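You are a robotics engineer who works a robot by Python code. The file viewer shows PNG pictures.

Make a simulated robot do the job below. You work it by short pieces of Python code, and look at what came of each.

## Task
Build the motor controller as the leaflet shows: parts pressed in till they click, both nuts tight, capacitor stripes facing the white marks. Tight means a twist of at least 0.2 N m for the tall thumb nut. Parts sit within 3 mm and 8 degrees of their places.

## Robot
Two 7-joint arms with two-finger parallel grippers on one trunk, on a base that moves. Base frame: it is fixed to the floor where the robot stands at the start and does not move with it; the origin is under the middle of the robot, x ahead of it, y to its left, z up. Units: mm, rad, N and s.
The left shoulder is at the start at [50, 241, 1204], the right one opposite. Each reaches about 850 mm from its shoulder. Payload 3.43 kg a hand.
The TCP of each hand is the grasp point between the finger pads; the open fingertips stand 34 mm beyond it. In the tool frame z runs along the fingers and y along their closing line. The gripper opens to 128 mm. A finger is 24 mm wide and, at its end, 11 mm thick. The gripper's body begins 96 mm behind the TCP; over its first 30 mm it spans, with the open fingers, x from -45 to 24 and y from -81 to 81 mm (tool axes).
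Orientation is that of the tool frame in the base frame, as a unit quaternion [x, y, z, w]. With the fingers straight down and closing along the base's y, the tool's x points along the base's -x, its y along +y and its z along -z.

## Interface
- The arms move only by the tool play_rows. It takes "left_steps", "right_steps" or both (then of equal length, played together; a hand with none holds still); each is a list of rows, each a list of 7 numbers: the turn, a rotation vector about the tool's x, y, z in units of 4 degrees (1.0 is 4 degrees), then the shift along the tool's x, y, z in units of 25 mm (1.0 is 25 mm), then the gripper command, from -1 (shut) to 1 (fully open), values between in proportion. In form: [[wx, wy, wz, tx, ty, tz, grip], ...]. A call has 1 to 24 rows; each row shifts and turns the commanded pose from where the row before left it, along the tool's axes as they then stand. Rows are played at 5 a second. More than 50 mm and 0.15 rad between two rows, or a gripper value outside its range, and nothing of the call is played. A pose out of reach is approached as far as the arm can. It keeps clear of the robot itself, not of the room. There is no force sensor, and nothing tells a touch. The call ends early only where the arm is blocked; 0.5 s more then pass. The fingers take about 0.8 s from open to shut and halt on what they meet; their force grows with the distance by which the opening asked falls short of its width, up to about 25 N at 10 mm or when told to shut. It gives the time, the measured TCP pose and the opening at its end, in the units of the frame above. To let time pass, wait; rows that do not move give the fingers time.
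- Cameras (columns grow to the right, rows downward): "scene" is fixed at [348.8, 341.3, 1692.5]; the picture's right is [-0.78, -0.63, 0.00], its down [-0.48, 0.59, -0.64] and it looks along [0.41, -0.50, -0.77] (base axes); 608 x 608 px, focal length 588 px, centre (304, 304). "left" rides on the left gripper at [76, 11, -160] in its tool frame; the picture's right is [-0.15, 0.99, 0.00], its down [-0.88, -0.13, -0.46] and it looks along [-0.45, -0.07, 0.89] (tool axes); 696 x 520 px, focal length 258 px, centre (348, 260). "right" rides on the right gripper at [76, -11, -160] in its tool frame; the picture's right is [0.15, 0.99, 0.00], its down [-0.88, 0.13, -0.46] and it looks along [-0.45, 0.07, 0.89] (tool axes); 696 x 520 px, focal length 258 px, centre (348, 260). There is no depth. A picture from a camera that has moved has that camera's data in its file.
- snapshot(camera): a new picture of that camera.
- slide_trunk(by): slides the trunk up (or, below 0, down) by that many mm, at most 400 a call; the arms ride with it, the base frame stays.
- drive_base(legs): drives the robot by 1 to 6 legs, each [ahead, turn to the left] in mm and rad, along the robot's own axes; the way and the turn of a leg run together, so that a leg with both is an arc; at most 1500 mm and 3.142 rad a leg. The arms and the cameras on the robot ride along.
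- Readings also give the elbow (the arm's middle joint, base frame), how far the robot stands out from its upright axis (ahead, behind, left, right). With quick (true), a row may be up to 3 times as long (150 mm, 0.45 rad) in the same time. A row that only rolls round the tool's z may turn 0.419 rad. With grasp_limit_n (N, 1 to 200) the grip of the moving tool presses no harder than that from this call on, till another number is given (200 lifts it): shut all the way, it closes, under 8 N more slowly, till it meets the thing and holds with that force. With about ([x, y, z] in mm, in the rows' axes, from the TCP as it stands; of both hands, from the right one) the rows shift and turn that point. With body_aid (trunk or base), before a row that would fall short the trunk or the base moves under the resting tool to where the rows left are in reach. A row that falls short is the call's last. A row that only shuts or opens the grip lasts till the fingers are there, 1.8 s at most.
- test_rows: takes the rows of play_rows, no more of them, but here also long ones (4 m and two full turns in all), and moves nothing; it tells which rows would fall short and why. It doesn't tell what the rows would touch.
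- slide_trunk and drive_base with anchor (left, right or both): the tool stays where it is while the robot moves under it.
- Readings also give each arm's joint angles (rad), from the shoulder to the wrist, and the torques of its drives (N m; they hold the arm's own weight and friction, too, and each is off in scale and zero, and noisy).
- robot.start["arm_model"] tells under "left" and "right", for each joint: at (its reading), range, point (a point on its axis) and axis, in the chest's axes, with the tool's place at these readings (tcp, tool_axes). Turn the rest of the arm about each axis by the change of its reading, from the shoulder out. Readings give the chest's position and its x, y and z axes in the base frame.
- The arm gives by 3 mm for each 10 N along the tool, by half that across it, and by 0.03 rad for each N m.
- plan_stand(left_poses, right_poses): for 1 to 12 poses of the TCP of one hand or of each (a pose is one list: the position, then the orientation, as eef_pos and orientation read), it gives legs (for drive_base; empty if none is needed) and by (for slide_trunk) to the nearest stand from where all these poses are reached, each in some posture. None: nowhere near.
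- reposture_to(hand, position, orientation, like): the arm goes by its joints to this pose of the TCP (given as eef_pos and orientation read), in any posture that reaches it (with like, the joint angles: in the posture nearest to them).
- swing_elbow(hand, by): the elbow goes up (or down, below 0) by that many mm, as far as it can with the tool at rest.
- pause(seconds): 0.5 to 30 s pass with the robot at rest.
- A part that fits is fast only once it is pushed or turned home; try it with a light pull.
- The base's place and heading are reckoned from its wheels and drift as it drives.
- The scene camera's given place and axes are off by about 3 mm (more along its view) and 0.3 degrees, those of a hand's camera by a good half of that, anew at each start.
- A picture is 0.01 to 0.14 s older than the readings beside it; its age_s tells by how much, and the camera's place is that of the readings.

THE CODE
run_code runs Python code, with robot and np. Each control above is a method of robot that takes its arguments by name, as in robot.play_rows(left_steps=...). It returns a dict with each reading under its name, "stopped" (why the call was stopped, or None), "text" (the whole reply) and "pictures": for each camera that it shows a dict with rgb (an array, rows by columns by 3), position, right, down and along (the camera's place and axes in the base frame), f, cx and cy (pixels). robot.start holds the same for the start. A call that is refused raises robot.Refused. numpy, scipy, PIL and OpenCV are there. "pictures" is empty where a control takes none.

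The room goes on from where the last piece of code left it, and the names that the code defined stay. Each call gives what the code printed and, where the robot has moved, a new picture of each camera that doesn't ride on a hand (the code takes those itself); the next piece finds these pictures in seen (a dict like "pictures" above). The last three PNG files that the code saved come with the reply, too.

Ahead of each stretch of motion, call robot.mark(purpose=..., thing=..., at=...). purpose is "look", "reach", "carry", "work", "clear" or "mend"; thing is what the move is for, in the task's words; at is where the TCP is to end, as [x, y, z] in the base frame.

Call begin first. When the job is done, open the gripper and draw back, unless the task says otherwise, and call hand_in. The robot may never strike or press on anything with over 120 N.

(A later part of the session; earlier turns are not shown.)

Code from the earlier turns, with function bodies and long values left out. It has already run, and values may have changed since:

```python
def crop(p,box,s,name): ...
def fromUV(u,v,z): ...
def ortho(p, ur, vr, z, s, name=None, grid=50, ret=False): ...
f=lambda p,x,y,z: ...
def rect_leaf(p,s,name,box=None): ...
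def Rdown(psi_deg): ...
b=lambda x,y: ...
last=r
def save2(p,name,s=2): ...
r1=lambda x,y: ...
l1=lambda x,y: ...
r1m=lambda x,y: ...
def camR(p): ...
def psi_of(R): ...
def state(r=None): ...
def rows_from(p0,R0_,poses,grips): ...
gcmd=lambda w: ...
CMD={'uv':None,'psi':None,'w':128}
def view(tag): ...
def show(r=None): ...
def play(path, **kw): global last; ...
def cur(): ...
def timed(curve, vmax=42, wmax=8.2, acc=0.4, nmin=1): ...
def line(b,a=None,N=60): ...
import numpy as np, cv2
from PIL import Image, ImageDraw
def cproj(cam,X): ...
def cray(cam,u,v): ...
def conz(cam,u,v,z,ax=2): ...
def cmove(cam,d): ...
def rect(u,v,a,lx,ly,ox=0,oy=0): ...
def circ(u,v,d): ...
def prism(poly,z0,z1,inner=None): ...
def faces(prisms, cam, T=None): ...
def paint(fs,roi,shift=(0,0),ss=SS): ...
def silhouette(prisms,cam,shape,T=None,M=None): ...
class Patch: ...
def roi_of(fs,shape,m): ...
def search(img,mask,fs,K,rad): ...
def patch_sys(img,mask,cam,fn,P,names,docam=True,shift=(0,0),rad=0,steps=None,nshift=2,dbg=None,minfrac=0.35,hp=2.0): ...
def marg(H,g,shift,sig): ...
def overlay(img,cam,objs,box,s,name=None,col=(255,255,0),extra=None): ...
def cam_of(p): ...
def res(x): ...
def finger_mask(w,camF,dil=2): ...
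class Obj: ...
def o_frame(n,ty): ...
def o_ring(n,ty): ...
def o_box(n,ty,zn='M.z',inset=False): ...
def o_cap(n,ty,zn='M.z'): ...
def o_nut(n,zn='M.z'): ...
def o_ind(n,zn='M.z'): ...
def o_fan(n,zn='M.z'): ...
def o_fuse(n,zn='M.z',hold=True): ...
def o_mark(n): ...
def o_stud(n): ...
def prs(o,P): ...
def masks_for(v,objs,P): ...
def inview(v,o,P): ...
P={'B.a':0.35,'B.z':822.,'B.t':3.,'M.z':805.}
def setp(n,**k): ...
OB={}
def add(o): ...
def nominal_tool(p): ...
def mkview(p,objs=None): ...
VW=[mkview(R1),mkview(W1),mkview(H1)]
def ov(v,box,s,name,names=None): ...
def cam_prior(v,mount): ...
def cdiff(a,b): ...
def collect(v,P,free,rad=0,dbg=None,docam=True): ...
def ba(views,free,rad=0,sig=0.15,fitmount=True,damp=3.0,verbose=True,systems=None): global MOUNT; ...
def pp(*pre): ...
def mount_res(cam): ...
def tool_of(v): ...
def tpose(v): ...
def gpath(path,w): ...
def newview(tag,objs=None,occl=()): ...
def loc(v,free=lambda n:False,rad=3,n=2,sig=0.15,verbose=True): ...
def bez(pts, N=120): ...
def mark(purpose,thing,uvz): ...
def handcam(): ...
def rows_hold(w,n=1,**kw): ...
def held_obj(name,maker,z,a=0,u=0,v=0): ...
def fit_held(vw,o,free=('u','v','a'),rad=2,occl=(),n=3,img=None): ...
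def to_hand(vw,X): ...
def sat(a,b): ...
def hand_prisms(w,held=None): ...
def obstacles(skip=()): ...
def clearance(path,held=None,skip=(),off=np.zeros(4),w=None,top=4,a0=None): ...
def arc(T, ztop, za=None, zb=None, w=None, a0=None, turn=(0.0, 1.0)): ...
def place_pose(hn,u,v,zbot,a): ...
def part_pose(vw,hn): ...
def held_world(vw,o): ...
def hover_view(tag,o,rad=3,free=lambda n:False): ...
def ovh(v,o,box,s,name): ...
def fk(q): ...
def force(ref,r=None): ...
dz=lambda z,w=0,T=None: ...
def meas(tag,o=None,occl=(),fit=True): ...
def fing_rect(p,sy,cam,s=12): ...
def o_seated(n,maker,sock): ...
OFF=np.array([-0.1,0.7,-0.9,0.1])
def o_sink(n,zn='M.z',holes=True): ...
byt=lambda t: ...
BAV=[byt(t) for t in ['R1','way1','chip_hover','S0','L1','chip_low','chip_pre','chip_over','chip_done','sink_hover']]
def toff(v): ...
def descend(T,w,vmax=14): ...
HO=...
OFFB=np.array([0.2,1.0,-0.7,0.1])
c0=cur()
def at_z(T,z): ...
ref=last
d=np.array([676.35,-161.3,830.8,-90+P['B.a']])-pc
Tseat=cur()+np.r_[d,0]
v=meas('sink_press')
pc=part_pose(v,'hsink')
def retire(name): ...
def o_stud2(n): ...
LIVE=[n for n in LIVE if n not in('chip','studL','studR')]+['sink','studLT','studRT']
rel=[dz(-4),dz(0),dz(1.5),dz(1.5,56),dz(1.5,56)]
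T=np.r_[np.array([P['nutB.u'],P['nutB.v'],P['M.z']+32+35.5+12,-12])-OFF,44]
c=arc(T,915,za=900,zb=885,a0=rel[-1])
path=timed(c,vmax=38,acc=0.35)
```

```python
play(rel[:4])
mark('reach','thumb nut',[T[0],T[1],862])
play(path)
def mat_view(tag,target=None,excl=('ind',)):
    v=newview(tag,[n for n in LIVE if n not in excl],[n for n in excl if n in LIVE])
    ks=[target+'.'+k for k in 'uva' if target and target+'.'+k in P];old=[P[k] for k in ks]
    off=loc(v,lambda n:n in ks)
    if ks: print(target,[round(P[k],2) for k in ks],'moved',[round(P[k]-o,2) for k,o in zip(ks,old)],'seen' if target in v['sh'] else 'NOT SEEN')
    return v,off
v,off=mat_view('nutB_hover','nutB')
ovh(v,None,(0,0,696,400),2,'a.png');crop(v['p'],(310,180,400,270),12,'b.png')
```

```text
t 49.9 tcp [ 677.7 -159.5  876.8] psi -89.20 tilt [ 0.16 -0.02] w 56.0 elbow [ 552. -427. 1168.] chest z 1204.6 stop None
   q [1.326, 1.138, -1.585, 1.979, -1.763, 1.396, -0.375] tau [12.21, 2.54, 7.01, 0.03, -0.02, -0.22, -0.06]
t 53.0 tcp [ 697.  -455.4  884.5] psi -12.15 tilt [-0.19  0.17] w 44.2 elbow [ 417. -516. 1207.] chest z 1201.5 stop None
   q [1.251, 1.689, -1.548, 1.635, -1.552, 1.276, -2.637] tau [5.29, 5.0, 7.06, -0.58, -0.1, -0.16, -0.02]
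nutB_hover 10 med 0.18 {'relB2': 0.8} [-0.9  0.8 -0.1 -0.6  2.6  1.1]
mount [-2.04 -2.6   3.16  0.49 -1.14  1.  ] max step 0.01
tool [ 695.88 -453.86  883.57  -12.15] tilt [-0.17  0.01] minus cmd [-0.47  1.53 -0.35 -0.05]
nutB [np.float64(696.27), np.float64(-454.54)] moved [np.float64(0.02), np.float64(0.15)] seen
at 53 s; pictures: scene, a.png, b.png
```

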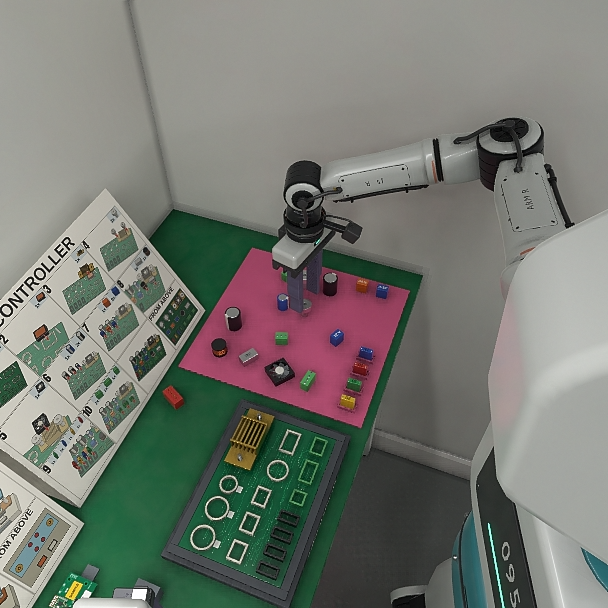

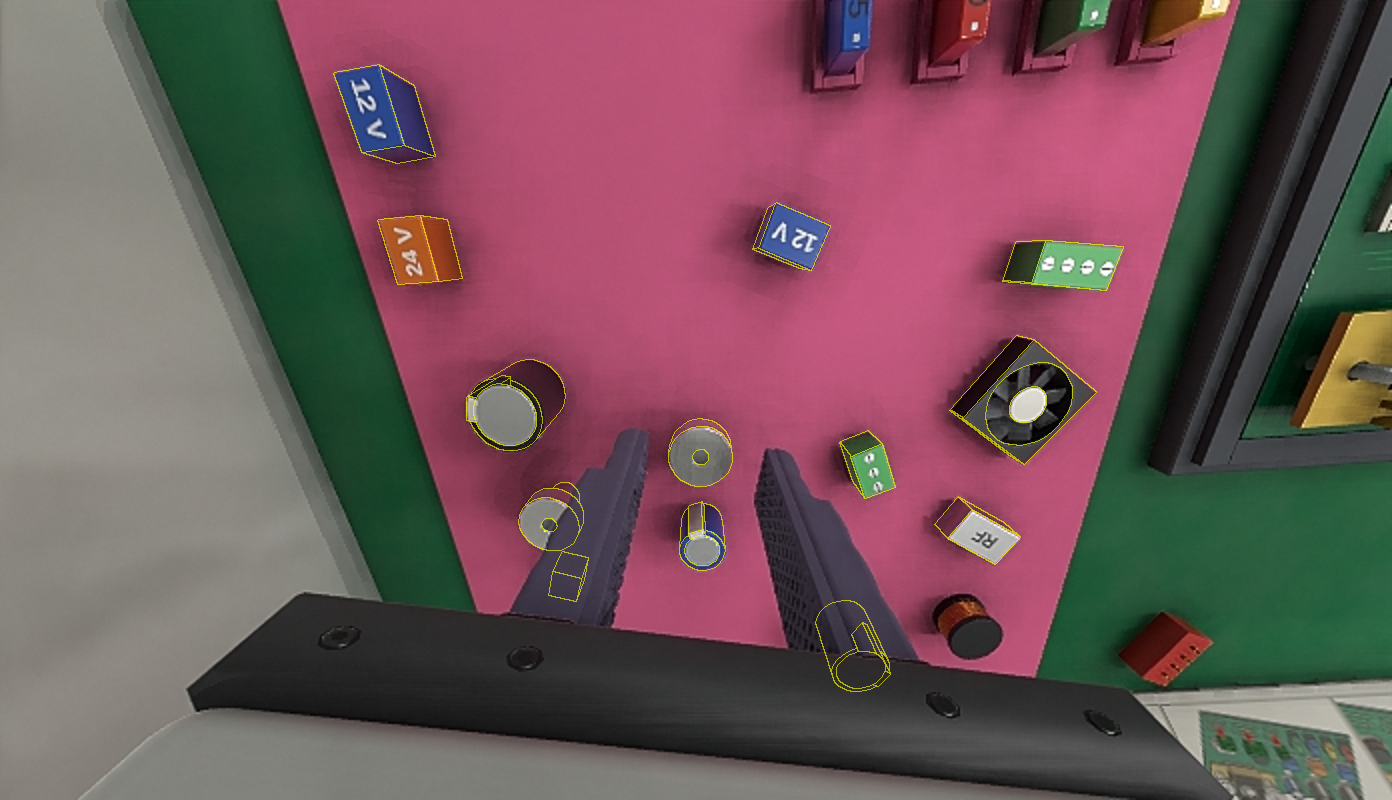

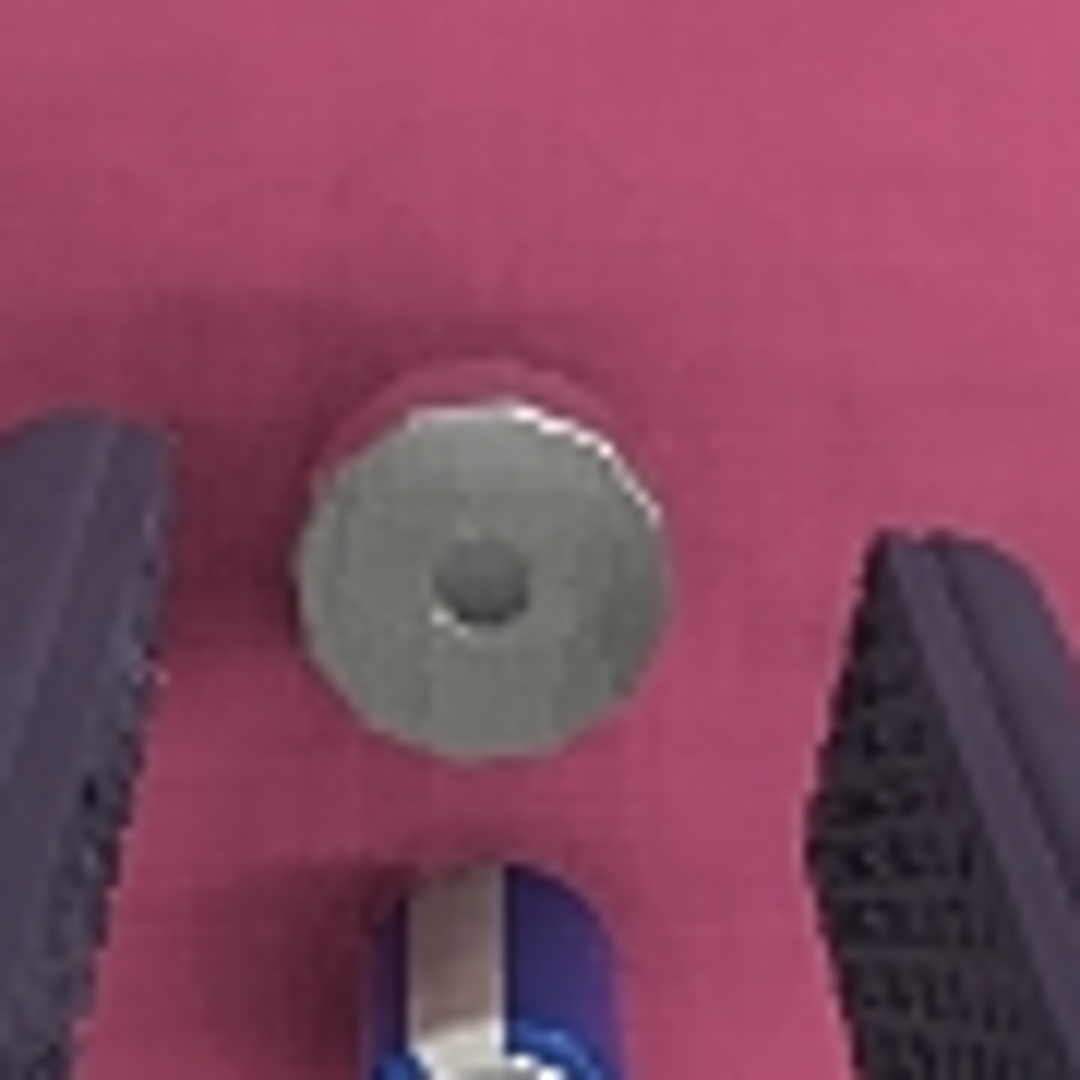

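```python
def gon(u,v,a,d,n=12):
    # d across flats; a flat faces direction a
    t=np.radians(a+180/n)+np.arange(n)*2*np.pi/n
    return np.stack([np.cos(t),np.sin(t)],1)*d/2/np.cos(np.pi/n)+[u,v]
def o_nut(n,zn='M.z'):
    def fn(P):
        z=P[zn];u,v=P[n+'.u'],P[n+'.v'];h=P['nut.h']
        return [prism(circ(u,v,P['nutS.d']),z,z+h-P['nutH.h']),prism(gon(u,v,P[n+'.a'],P['nut.d']),z+h-P['nutH.h'],z+h),prism(circ(u,v,P['nutO.d']),z+h,z+h)]
    return Obj(n,fn,[n+'.u',n+'.v',n+'.a',zn,'nut.d','nut.h','nutS.d','nutH.h','nutO.d'])
setp('nut',d=26.2);setp('nutO',d=7)
def scan_angle(vw,o,key,angles,cam=None,mask=None):
    cam=cam or vw['cam'];out=[]
    if mask is None: mask=masks_for(vw,[OB[n] for n in dict.fromkeys(vw['objs']+vw.get('occl',[])+[o.name])],P)(o.name)
    Q=dict(P);fs,K=faces(o.fn(Q),cam);p=Patch(vw['img'],mask,roi_of(fs,mask.shape,6),K);p.band(p.cover(fs,(0,0)),3)
    for a in angles:
        Q[key]=a;r=p.solve(p.cover(faces(o.fn(Q),cam)[0],(0,0)));out.append(np.mean(r**2))
    return np.array(out)
for n in('nutA','nutB'): setp(n,a=0);OB[n]=o_nut(n)
A_=np.arange(0,30,2.5)
for n in('nutA','nutB'):
    e=0
    for vw in (byt('sink_hover'),byt('sink_pre'),v):
        s=scan_angle(vw,OB[n],n+'.a',A_);e=e+s/s.min();print(n,vw['tag'],s.round(0))
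    P[n+'.a']=A_[np.argmin(e)]
BAV+=[byt('sink_pre'),byt('sink_over'),v]
for i in range(2): ba(BAV,lambda n:True,verbose=i==1)
pp('M','B','nutA','nutB','nut','nutO','nutS','nutH','studL','studR','stud')
ovh(v,None,(310,180,400,270),12,'b.png')
```

```text
nutA sink_hover [334. 337. 338. 335. 331. 322. 312. 306. 308. 310. 320. 327.]
nutA sink_pre [388. 393. 394. 391. 383. 371. 358. 347. 347. 356. 369. 381.]
nutA nutB_hover [85. 91. 93. 92. 81. 75. 67. 56. 52. 58. 64. 81.]
nutB sink_hover [267. 269. 268. 271. 283. 294. 294. 296. 296. 292. 288. 278.]
nutB sink_pre [261. 260. 255. 259. 273. 281. 287. 288. 287. 285. 278. 271.]
nutB nutB_hover [108. 106. 106. 108. 112. 115. 115. 116. 117. 116. 113. 110.]
R1 37 med 0.11 {} [ 0.2 -0.6 -0.1  0.5  0.3 -1.6]
way1 33 med 0.16 {} [ 0.4 -0.2  0.3  0.8  0.6 -0.1]
chip_hover 12 med 0.11 {} [0.2 0.2 0.1 1.4 0.9 1.1]
S0 39 med 0.12 {} [-0.8  1.3  2.5 -0.7 -0.6  2.7]
L1 25 med 0.13 {} [ 1.2 -0.6 -1.3 -0.8  4.9 -1.9]
chip_low 9 med 0.10 {} [ 0.2 -0.  -0.2  0.8 -0.7  1.1]
chip_pre 8 med 0.13 {} [-0.9  0.8 -0.2  0.2 -3.6  0.4]
chip_over 15 med 0.04 {} [ 0.2 -0.2  0.3  0.4 -1.6 -1.3]
chip_done 16 med 0.04 {} [-0.2 -0.4  0.6 -1.  -2.  -1.2]
sink_hover 10 med 0.06 {} [ 0.7  0.1 -0.6  2.9  2.3  0.4]
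sink_pre 10 med 0.07 {} [ 0.3  0.3 -0.2  0.4  3.4  0. ]
sink_over 13 med 0.02 {} [-0.5 -0.5  0.2 -1.4  1.2 -0.4]
nutB_hover 10 med 0.11 {'relB2': 0.6} [-0.8  0.4 -0.1  0.9  1.9  1.2]
mount [-2.05 -2.42  3.1   1.28 -0.98  1.04] max step 0.56
B: a=0.36 z=820.68 t=2.75 | M: z=803.46 | studL: u=676.36 v=-122.96 | studR: u=676.79 v=-198.73 | stud: d=4.89 h=29.16 | nutA: u=724.21 v=-524.51 a=19.81 | nutB: u=696.46 v=-454.74 a=3.66 | nut: d=26.00 h=32.00 | nutS: d=13.96 | nutH: h=10.64 | nutO: d=6.32
at 53 s; pictures: b.png
```

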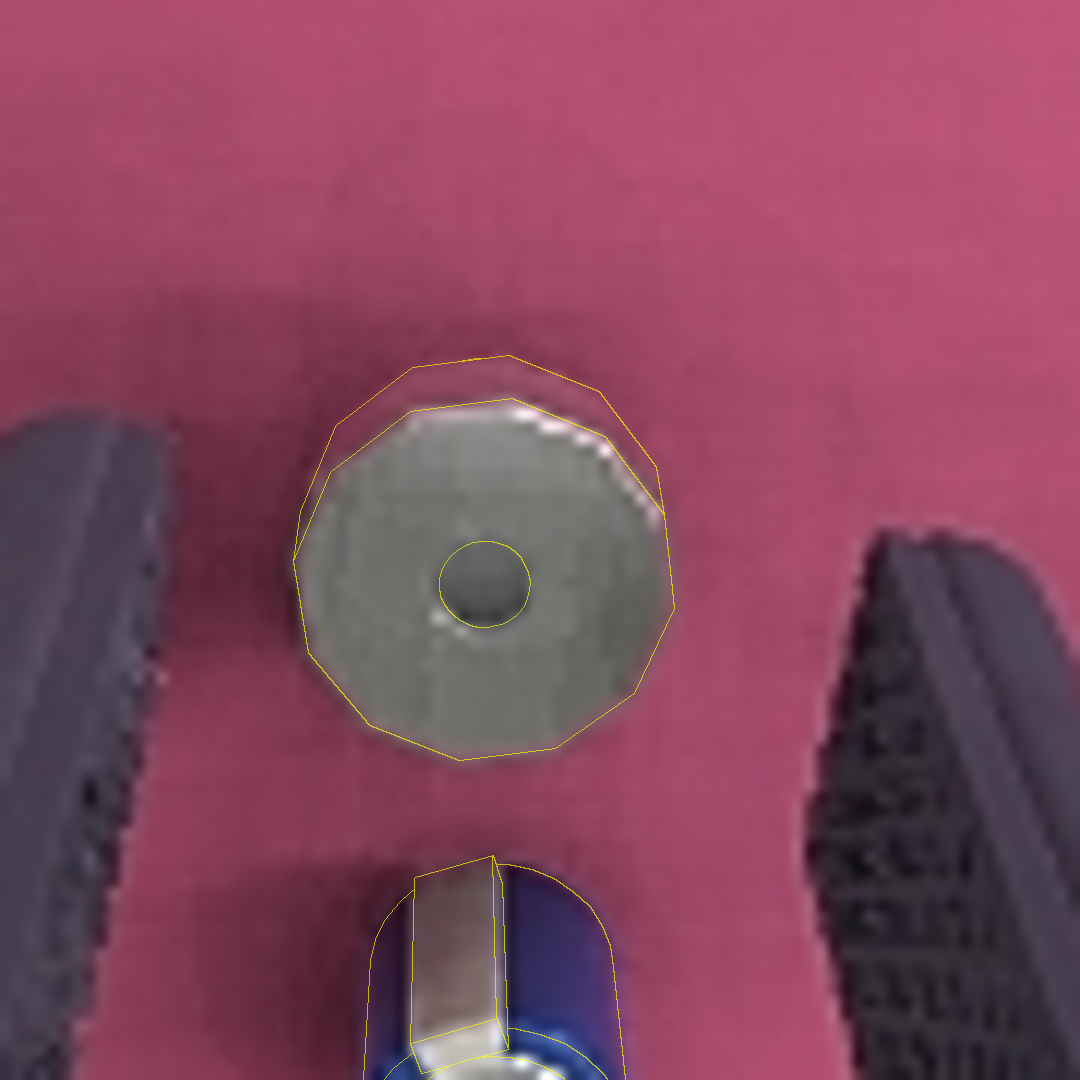

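```python
def grab(name,maker,psi,ztcp,w,off,tol=2.0,a_h=None,show_box=(300,180,410,290),excl=('ind',),**kw):
    global HO,v
    T=np.array([P[name+'.u'],P[name+'.v'],ztcp,psi])-off
    path=descend(T,w);cl=clearance(path,off=off)
    if cl<1.5: print('TOO TIGHT');return False
    play(path)
    v,off=mat_view(name+'_pre',name,excl=excl)
    hz=to_hand(v,[P[name+'.u'],P[name+'.v'],P['M.z']]);print('in hand frame',hz.round(2))
    if np.abs(hz[:2]).max()>tol or name not in v['sh']: print('NOT CLOSING');ovh(v,None,(0,0,696,400),2,'a.png');return False
    rows_hold(0,**kw)
    v=newview(name+'_grip',[n for n in LIVE if n not in excl and n!=name],[n for n in excl if n in LIVE]+[name]);off=loc(v,n=1,verbose=False)
    hz=to_hand(v,[P[name+'.u'],P[name+'.v'],P['M.z']])
    a=P.get(name+'.a',0)-tpose(v)[0][3] if a_h is None else a_h
    HO=held_obj(name,maker,hz[2],u=hz[0],a=a);fit_held(v,HO,free=('u','v','a') if name+'.a' in P else ('u','v'))
    overlay(v['img'],handcam(),[HO.fn(P)],show_box,10,'a.png')
    retire(name);LIVE.remove(name);return True
off=toff(v)
grab('nutB',lambda n,zn:o_nut(n,zn),P['nutB.a']-30,P['M.z']+32+27,38,0.7*off+0.3*OFF)
```

```text
clear [('nutB', (5.9, 'finger', 2)), ('capC', (20.8, 'finger', 3)), ('wall', (91.3, 'body', 3))]
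t 54.1 tcp [ 697.9 -454.7  862.6] psi -26.38 tilt [-0.21  0.09] w 38.5 elbow [ 421. -511. 1205.] chest z 1201.5 stop None
   q [1.211, 1.663, -1.574, 1.606, -1.548, 1.211, -2.391] tau [5.31, 5.48, 6.55, -0.87, -0.05, -0.19, -0.02]
nutB_pre 11 med 0.15 {} [ 0.2 -0.3  0.9  0.5 -0.7 -0.9]
mount [-2.05 -2.42  3.1   1.28 -0.98  1.04] max step 0.37
tool [ 697.17 -454.5   862.34  -26.44] tilt [-0.21 -0.01] minus cmd [ 0.49  1.41 -0.65 -0.1 ]
nutB [np.float64(696.54), np.float64(-454.64), np.float64(3.8)] moved [np.float64(0.08), np.float64(0.1), np.float64(0.14)] seen
in hand frame [ -0.32  -0.31 -58.89]
t 54.9 tcp [ 697.8 -454.8  862.5] psi -26.38 tilt [-0.21  0.09] w 24.9 elbow [ 421. -511. 1205.] chest z 1201.5 stop None
   q [1.21, 1.663, -1.574, 1.606, -1.548, 1.211, -2.393] tau [6.01, 5.39, 7.24, -1.09, 0.02, -0.11, -0.08]
tool [ 697.11 -454.44  862.16  -26.42] tilt [-0.21 -0.03] minus cmd [ 0.44  1.46 -0.84 -0.08]
held hnutB {'u': np.float64(-0.26), 'v': np.float64(0.1), 'z': -58.7, 'a': np.float64(30.1)} sd [0.08 0.12 1.55] noise 16.5
at 55 s; pictures: scene, a.png
```

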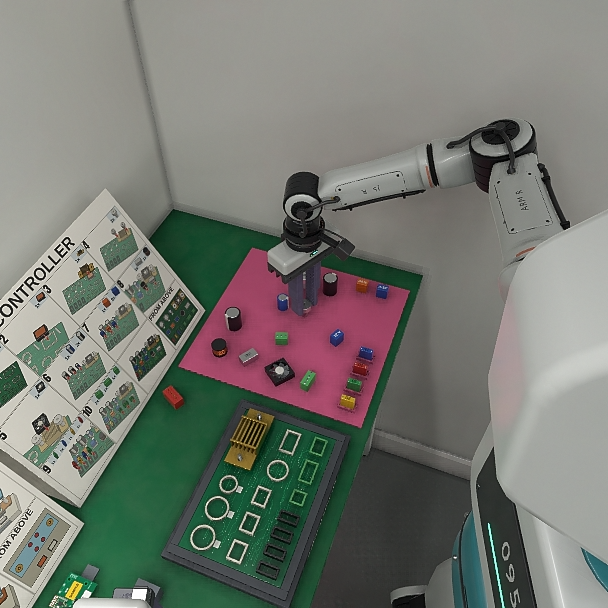

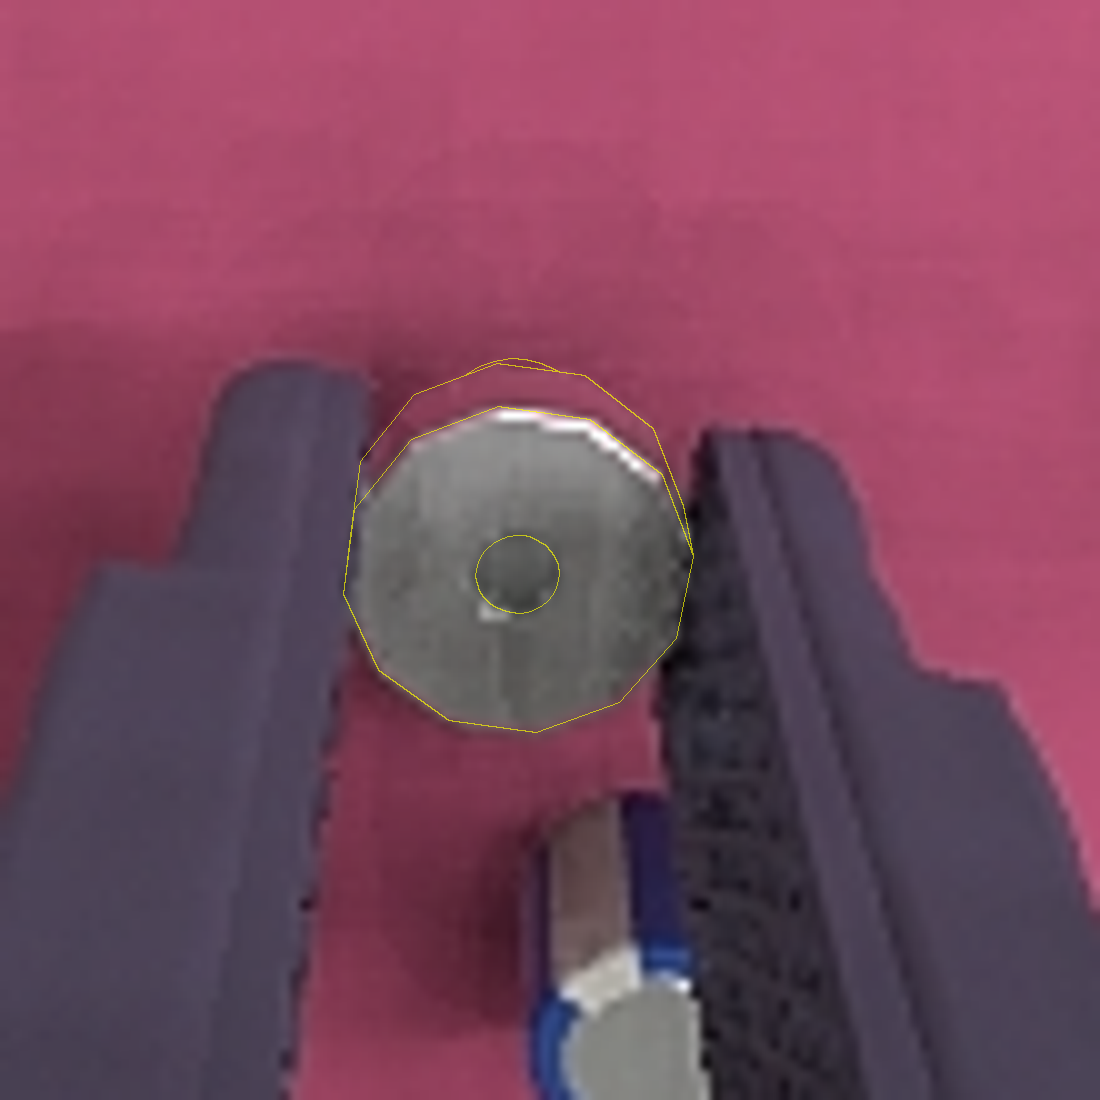

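```python
setp('hnutB',a=0)
T=np.r_[place_pose('hnutB',676.75,-199.1,P['B.z']+29.5+5,30)-OFFB,0]
path=timed(arc(T,925,za=885,zb=T[2]+3),vmax=34,acc=0.3)
clearance(path,HO,w=25,off=OFFB)
roll=[np.r_[T[:3],30-20*(i+1),0] for i in range(14)]
t=play(path,test=True);print(t)
if 'every row' in t:
    mark('carry','thumb nut',[T[0],T[1],900])
    play(path+[path[-1]]);print([l for l in last['text'].split('\n') if 'allow' in l])
    v,off=hover_view('nutB_over',HO)
    fit_held(v,HO,free=('u','v'))
    print('part',part_pose(v,'hnutB').round(2))
    ovh(v,HO,(250,130,560,330),4,'a.png');save2(v['p'],'b.png')
```

```text
clear [('studRT', (5.3, 'held', 12)), ('sink', (7.5, 'held', 12)), ('capC', (20.3, 'finger', 0)), ('wall', (91.1, 'body', 0))]
every row is in reach
t 58.0 tcp [ 677.3 -198.9  913.3] psi 30.05 tilt [-0.01  0.11] w 24.9 elbow [ 524. -459. 1176.] chest z 1202.1 stop None
   q [1.297, 1.272, -1.435, 2.026, -1.698, 1.491, -2.564] tau [11.32, 1.86, 7.01, -0.24, 0.07, -0.05, -0.09]
["right joints allow a turn about the tool's z of: [5.585, -0.349]"]
nutB_over 26 med 0.23 {'ind': 0.8, 'sink': 0.7} [ 0.3 -0.4 -0.2  0.5  1.8 -0.1]
mount [-2.05 -2.42  3.1   1.28 -0.98  1.04] 
tool [ 677.26 -199.31  912.98   30.06] tilt [-0.12  0.1 ] minus cmd [ 0.43  0.75 -1.6   0.16]
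held hnutB {'u': np.float64(-0.53), 'v': np.float64(0.31), 'z': -58.7, 'a': 0.0} sd [0.06 0.09] noise 26.5
part [ 676.52 -199.21  854.28   30.06]
at 58 s; pictures: scene, a.png, b.png
```

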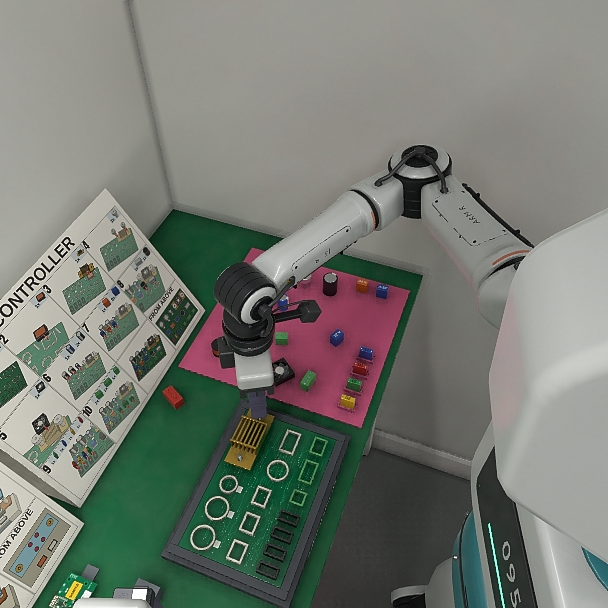

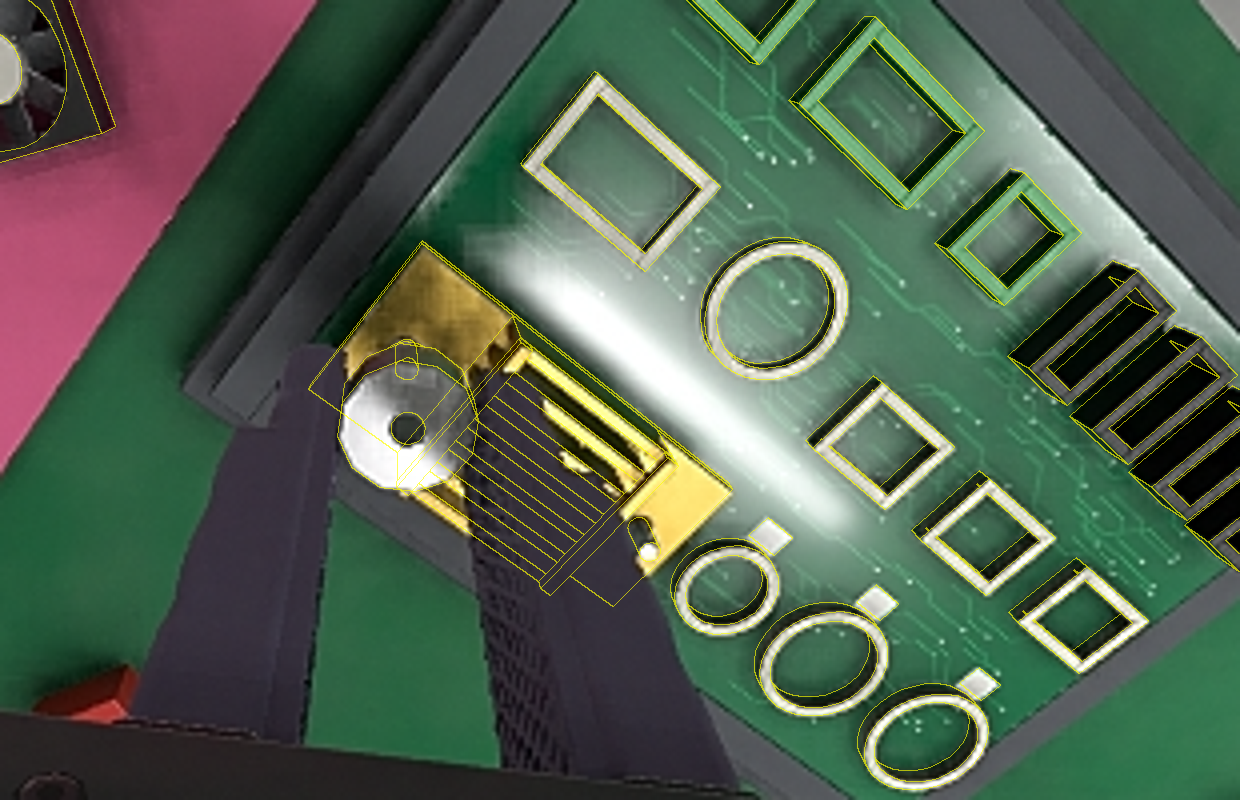

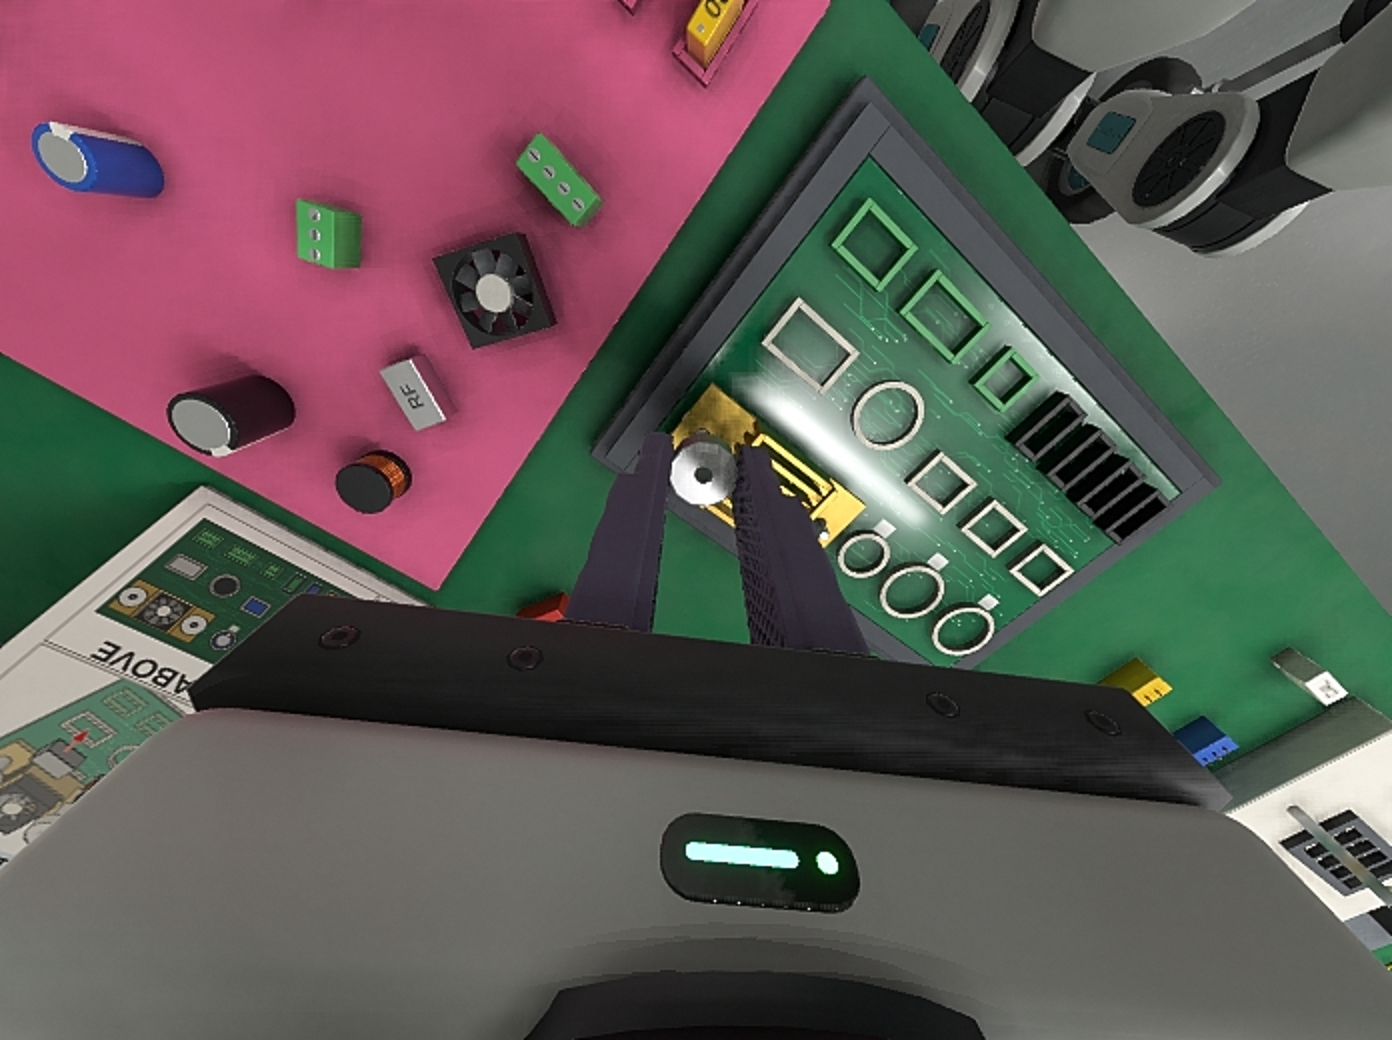

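```python
vo=v
setp('ind',u=810.5,v=-315.5,d=26.6,h=22);setp('indC',d=24);setp('indF',h=3)
BAV+=[byt('nutB_pre'),vo]
for w_ in BAV:
    if 'ind' in w_.get('occl',[]): w_['occl']=[n for n in w_['occl'] if n!='ind'];w_['objs']=w_['objs']+['ind']
for i in range(3): ba(BAV,lambda n:True,verbose=i==2)
pp('M','B','ind','indC','indF','studL','studR','stud','Schip','sink')
# stud tips as plain discs
for n in('studL','studR'):
    setp(n+'D',u=P[n+'.u'],v=P[n+'.v']-0.3,z=P['B.z']+29.5,d=3.6)
    fn=lambda P,n=n:[prism(circ(P[n+'D.u'],P[n+'D.v'],5),P[n+'D.z']-7,P[n+'D.z']-1),prism(circ(P[n+'D.u'],P[n+'D.v'],P[n+'D.d']),P[n+'D.z'],P[n+'D.z'])]
    OB[n+'D']=Obj(n+'D',fn,[])
ims=[]
for t in ('chip_over','chip_done','sink_on','sink_press','nutB_over','way1'):
    w_=byt(t)
    if w_ not in BAV if False else t in('sink_on','sink_press'): ba([w_],lambda n:False,fitmount=False,verbose=False)
    col=[]
    for n in('studL','studR'):
        q=cproj(w_['cam'],[P[n+'D.u'],P[n+'D.v'],P[n+'D.z']]).round().astype(int)
        col.append(overlay(w_['img'],w_['cam'],[OB[n+'D'].fn(P)],(q[0]-8,q[1]-10,q[0]+8,q[1]+10),16))
    ims.append(np.vstack(col))
Image.fromarray(np.hstack(ims)).save('a.png')
print(part_pose(vo,'hnutB'))
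ovh(vo,None,(60,150,260,280),7,'b.png')
```

```text
R1 38 med 0.13 {} [ 0.2 -0.6 -0.   0.9  0.2 -1.7]
way1 33 med 0.16 {'studR': 0.6} [ 0.2 -0.1  0.4  1.2  0.2 -0.1]
chip_hover 13 med 0.09 {} [ 0.2  0.4 -0.   0.7  1.3  0.9]
S0 40 med 0.13 {} [ 0.2  1.4  2.4 -0.9  0.5  2.7]
L1 26 med 0.13 {} [ 1.3 -0.8 -1.3 -0.8  5.4 -1.7]
chip_low 10 med 0.12 {} [ 0.2  0.2 -0.3 -0.1 -0.3  0.7]
chip_pre 9 med 0.16 {} [-0.7  1.  -0.1 -0.3 -2.2  0.2]
chip_over 15 med 0.05 {} [ 0.1 -0.2  0.4  0.8 -1.3 -0.7]
chip_done 16 med 0.05 {} [-0.3 -0.3  0.7 -0.8 -1.6 -0.6]
sink_hover 10 med 0.08 {} [ 0.7  0.1 -0.9  2.6  3.   0.2]
sink_pre 10 med 0.09 {} [ 0.3  0.3 -0.5  0.1  4.1 -0.2]
sink_over 13 med 0.04 {} [-0.6 -0.5  0.2 -1.2  1.7  0.1]
nutB_hover 11 med 0.09 {} [-0.9  0.4 -0.4  1.2  2.2  1.1]
nutB_pre 12 med 0.13 {} [ 0.2 -0.4  0.7  0.8 -0.2 -1. ]
nutB_over 26 med 0.12 {} [ 0.2 -0.4 -0.   1.4  2.1 -0. ]
mount [-2.22 -2.45  2.96  1.32  0.1   1.1 ] max step 0.40
B: a=0.40 z=820.90 t=2.74 | M: z=803.38 | Schip: u=676.32 v=-161.17 | studL: u=676.14 v=-122.82 | studR: u=676.58 v=-198.53 | stud: d=4.90 h=29.29 | ind: u=811.15 v=-315.58 d=27.15 h=22.71 | indC: d=25.26 | indF: h=3.82 | sink: u=676.78 v=-160.51 a=-89.31 l=99.59 w=43.38 h=21.46 z=832.57
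[ 676.39616377 -199.041061    854.41774378   30.06896291]
at 58 s; pictures: a.png, b.png
```

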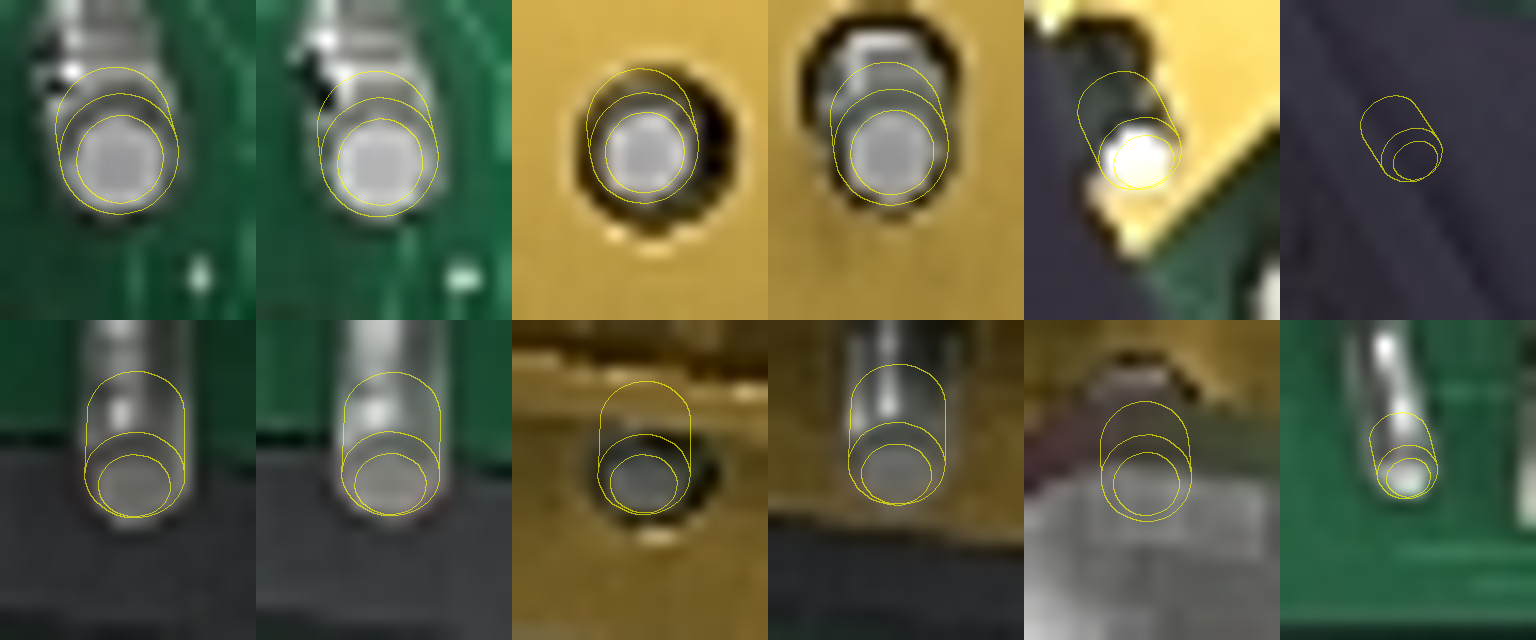

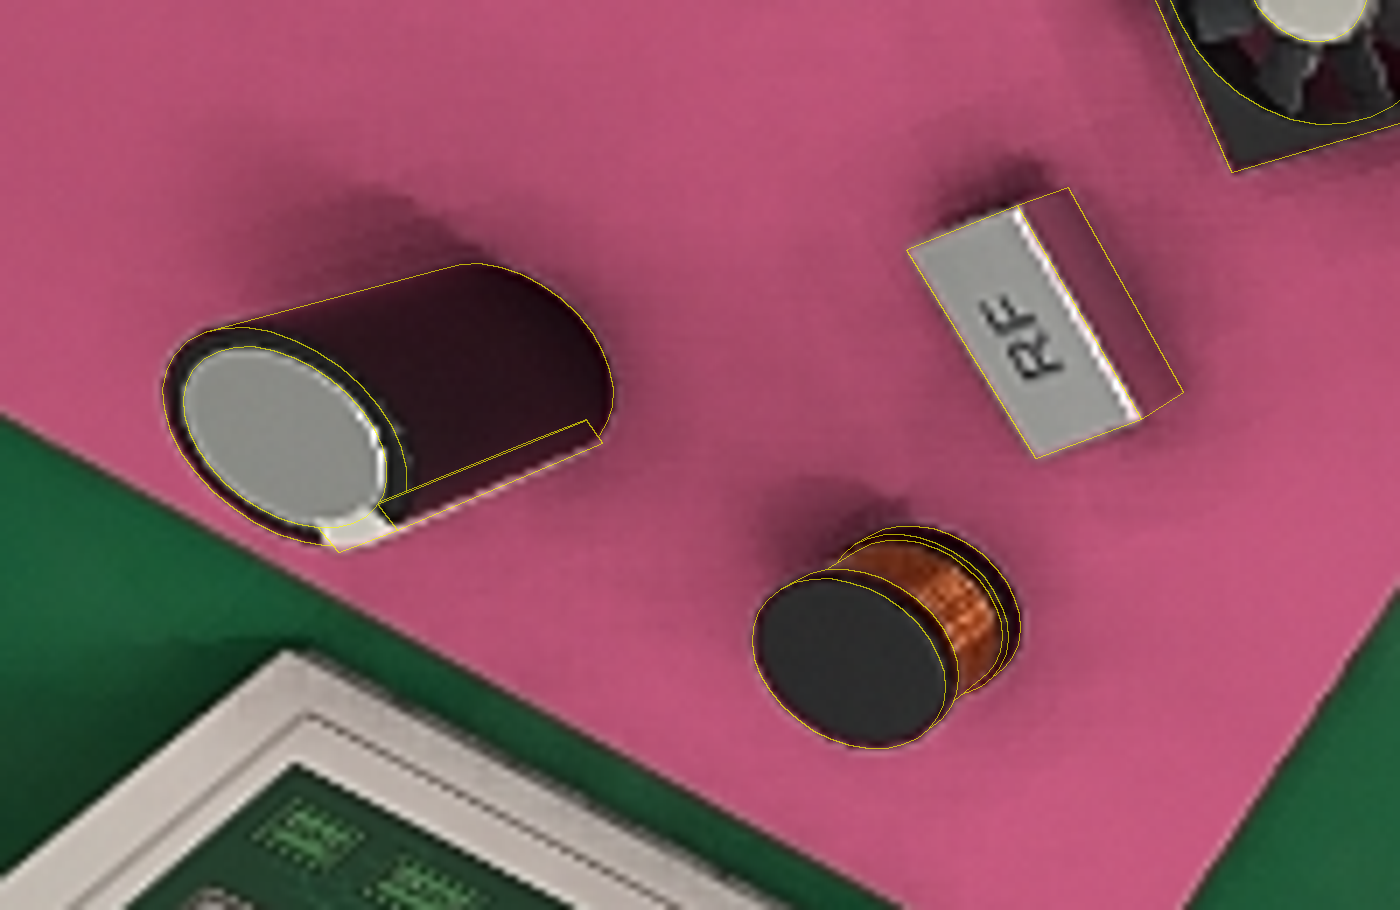

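```python
STUD={'L':np.array([676.14,-123.12]),'R':np.array([676.58,-198.83])}
vg=byt('nutB_grip');loc(vg,rad=0,verbose=False);setp('hnutB',z=to_hand(vg,[P['nutB_m.u'],P['nutB_m.v'],P['M.z']-0.3])[2]);fit_held(vg,HO,free=('u','v'),rad=0)
ref=last
pc=part_pose(vo,'hnutB');d=np.r_[STUD['R'],845.5,pc[3]]-pc;print(d)
c0=cur();T=c0+np.r_[d,0]
play([at_z(T,c0[2]-1.5),at_z(T,c0[2]-4),at_z(T,c0[2]-6.5),T]);force(ref)
v=meas('nutB_on')
```

```text
tool [ 697.02 -454.43  861.92  -26.42] tilt [-0.22 -0.04] minus cmd [ 0.34  1.47 -1.08 -0.09]
held hnutB {'u': np.float64(-0.24), 'v': np.float64(0.11), 'z': -58.84, 'a': 0.0} sd [0.08 0.12] noise 16.6
[-0.17509499  0.23599735 -8.77850501  0.        ]
t 59.1 tcp [ 676.2 -198.1  905.4] psi 30.05 tilt [-0.01  0.11] w 24.9 elbow [ 528. -455. 1173.] chest z 1202.1 stop None
   q [1.279, 1.267, -1.443, 2.021, -1.712, 1.471, -2.562] tau [10.54, 2.05, 6.46, -0.34, -0.06, -0.24, -0.04]
force on part (U,V,Z) [ 0.6  0.3 -2.8] torque [ 0.03 -0.04 -0.05]
nutB_on 25 med 0.13 {} [ 0.5 -0.3  0.1 -0.3  1.  -0.2]
mount [-2.22 -2.45  2.96  1.32  0.1   1.1 ] 
tool [ 676.72 -198.68  904.85   30.05] tilt [-0.13  0.19] minus cmd [ 0.07  1.14 -0.95  0.15]
held hnutB {'u': np.float64(-0.44), 'v': np.float64(0.28), 'z': -58.84, 'a': 0.0} sd [0.06 0.08] noise 24.6
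  part [ 676.06 -198.47  846.01   30.05]
at 59 s; pictures: scene
```

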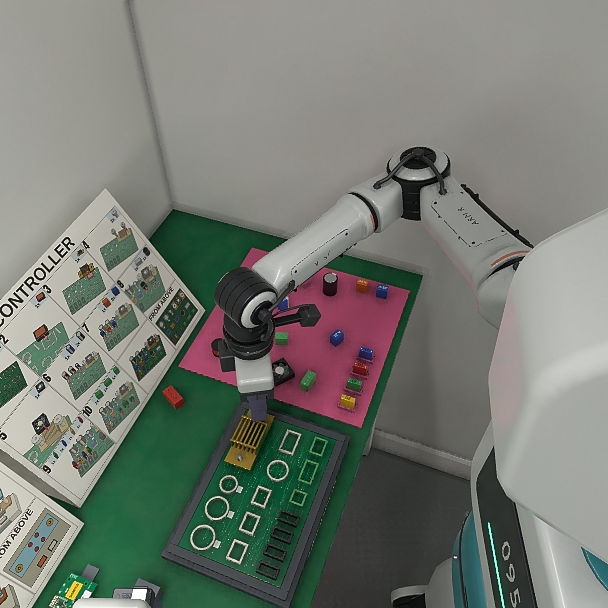

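```python
setp('hnutB',u=-0.3,v=0.15)
T=cur()+[0.25,-0.25,0,0,0]
for k in range(3):
    T[2]-=3.3
    play([at_z(T,T[2]+1.5),T.copy()]);F=force(ref)
    v=meas('nutB_dn%d'%k,fit=False)
    if v['off'][2]>0.2: break
```

```text
t 59.7 tcp [ 677.5 -199.7  901.9] psi 30.01 tilt [-0.01  0.11] w 24.9 elbow [ 524. -457. 1173.] chest z 1202.1 stop None
   q [1.274, 1.267, -1.445, 2.019, -1.719, 1.464, -2.562] tau [10.94, 2.34, 6.49, -0.21, -0.02, -0.21, 0.0]
force on part (U,V,Z) [ 0.3  0.2 -2. ] torque [ 0.04 -0.06 -0.09]
nutB_dn0 25 med 0.15 {} [ 0.2 -0.4  0.6  0.6  3.   1.5]
mount [-2.22 -2.45  2.96  1.32  0.1   1.1 ] 
tool [ 676.99 -199.26  901.84   30.03] tilt [-0.12  0.16] minus cmd [ 0.08  0.81 -0.66  0.13]
  part [ 676.53 -199.11  843.     30.03]
t 60.3 tcp [ 676.9 -199.   899.9] psi 30.01 tilt [-0.01  0.11] w 24.8 elbow [ 526. -455. 1170.] chest z 1202.2 stop None
   q [1.271, 1.265, -1.447, 2.018, -1.723, 1.459, -2.562] tau [9.36, 2.64, 5.87, -0.4, -0.05, -0.38, -0.09]
force on part (U,V,Z) [ 0.8  0.3 -5.6] torque [ 0.14 -0.05 -0.  ]
nutB_dn1 25 med 0.16 {} [-0.1 -0.5  0.8  1.4  1.5 -1.9]
mount [-2.22 -2.45  2.96  1.32  0.1   1.1 ] 
tool [ 676.91 -199.26  900.04   30.02] tilt [-0.05  0.18] minus cmd [0.01 0.82 0.84 0.12]
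  part [ 676.53 -199.09  841.2    30.02]
at 60 s; pictures: scene
```

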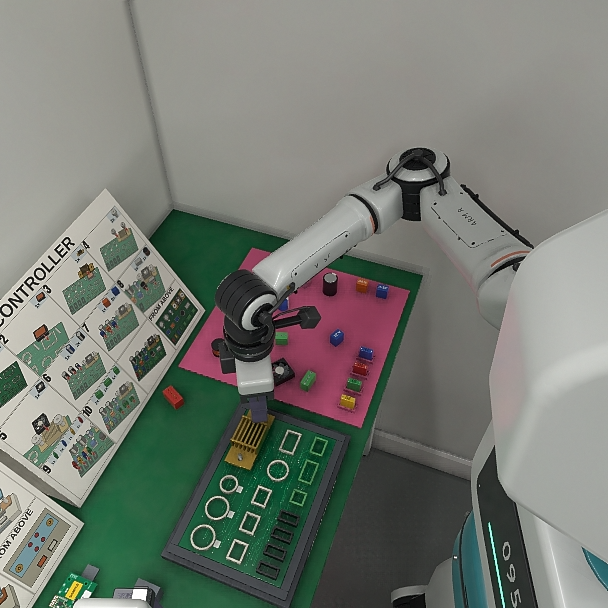

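```python
mark('work','thumb nut',[*CMD['uv'][:2],895])
def roll_rows(dpsi,w=0,step=22,a0=None,ease=True):
    a=cur() if a0 is None else a0
    n=int(np.ceil(abs(dpsi)/step+(1 if ease else 0)));wt=np.ones(n)
    if ease and n>2: wt[0]=wt[-1]=0.5
    s=np.cumsum(wt)/wt.sum()
    return [np.r_[a[:3],a[3]+dpsi*x,w] for x in s]
ref2=last
play(roll_rows(-88));force(ref)
v=meas('nutB_t1',fit=False)
crop(v['p'],(300,180,410,290),8,'a.png')
```

```text
t 61.7 tcp [ 676.9 -199.5  899.6] psi -57.99 tilt [ 0.11 -0.23] w 24.3 elbow [ 526. -457. 1169.] chest z 1201.0 stop None
   q [1.258, 1.265, -1.431, 2.019, -1.726, 1.47, -1.026] tau [9.44, 3.23, 6.27, -0.39, -0.04, -0.49, -0.05]
force on part (U,V,Z) [ 1.   0.2 -4.8] torque [ 0.22 -0.06 -0.05]
nutB_t1 16 med 0.15 {'sink': 0.6} [-0.3  0.2  0.4 -2.  -1.   3. ]
mount [-2.22 -2.45  2.96  1.32  0.1   1.1 ] 
tool [ 676.84 -199.51  899.62  -57.82] tilt [ 0.08 -0.23] minus cmd [-0.07  0.57  0.42  0.28]
  part [ 676.89 -199.41  840.78  -57.82]
at 62 s; pictures: scene, a.png
```

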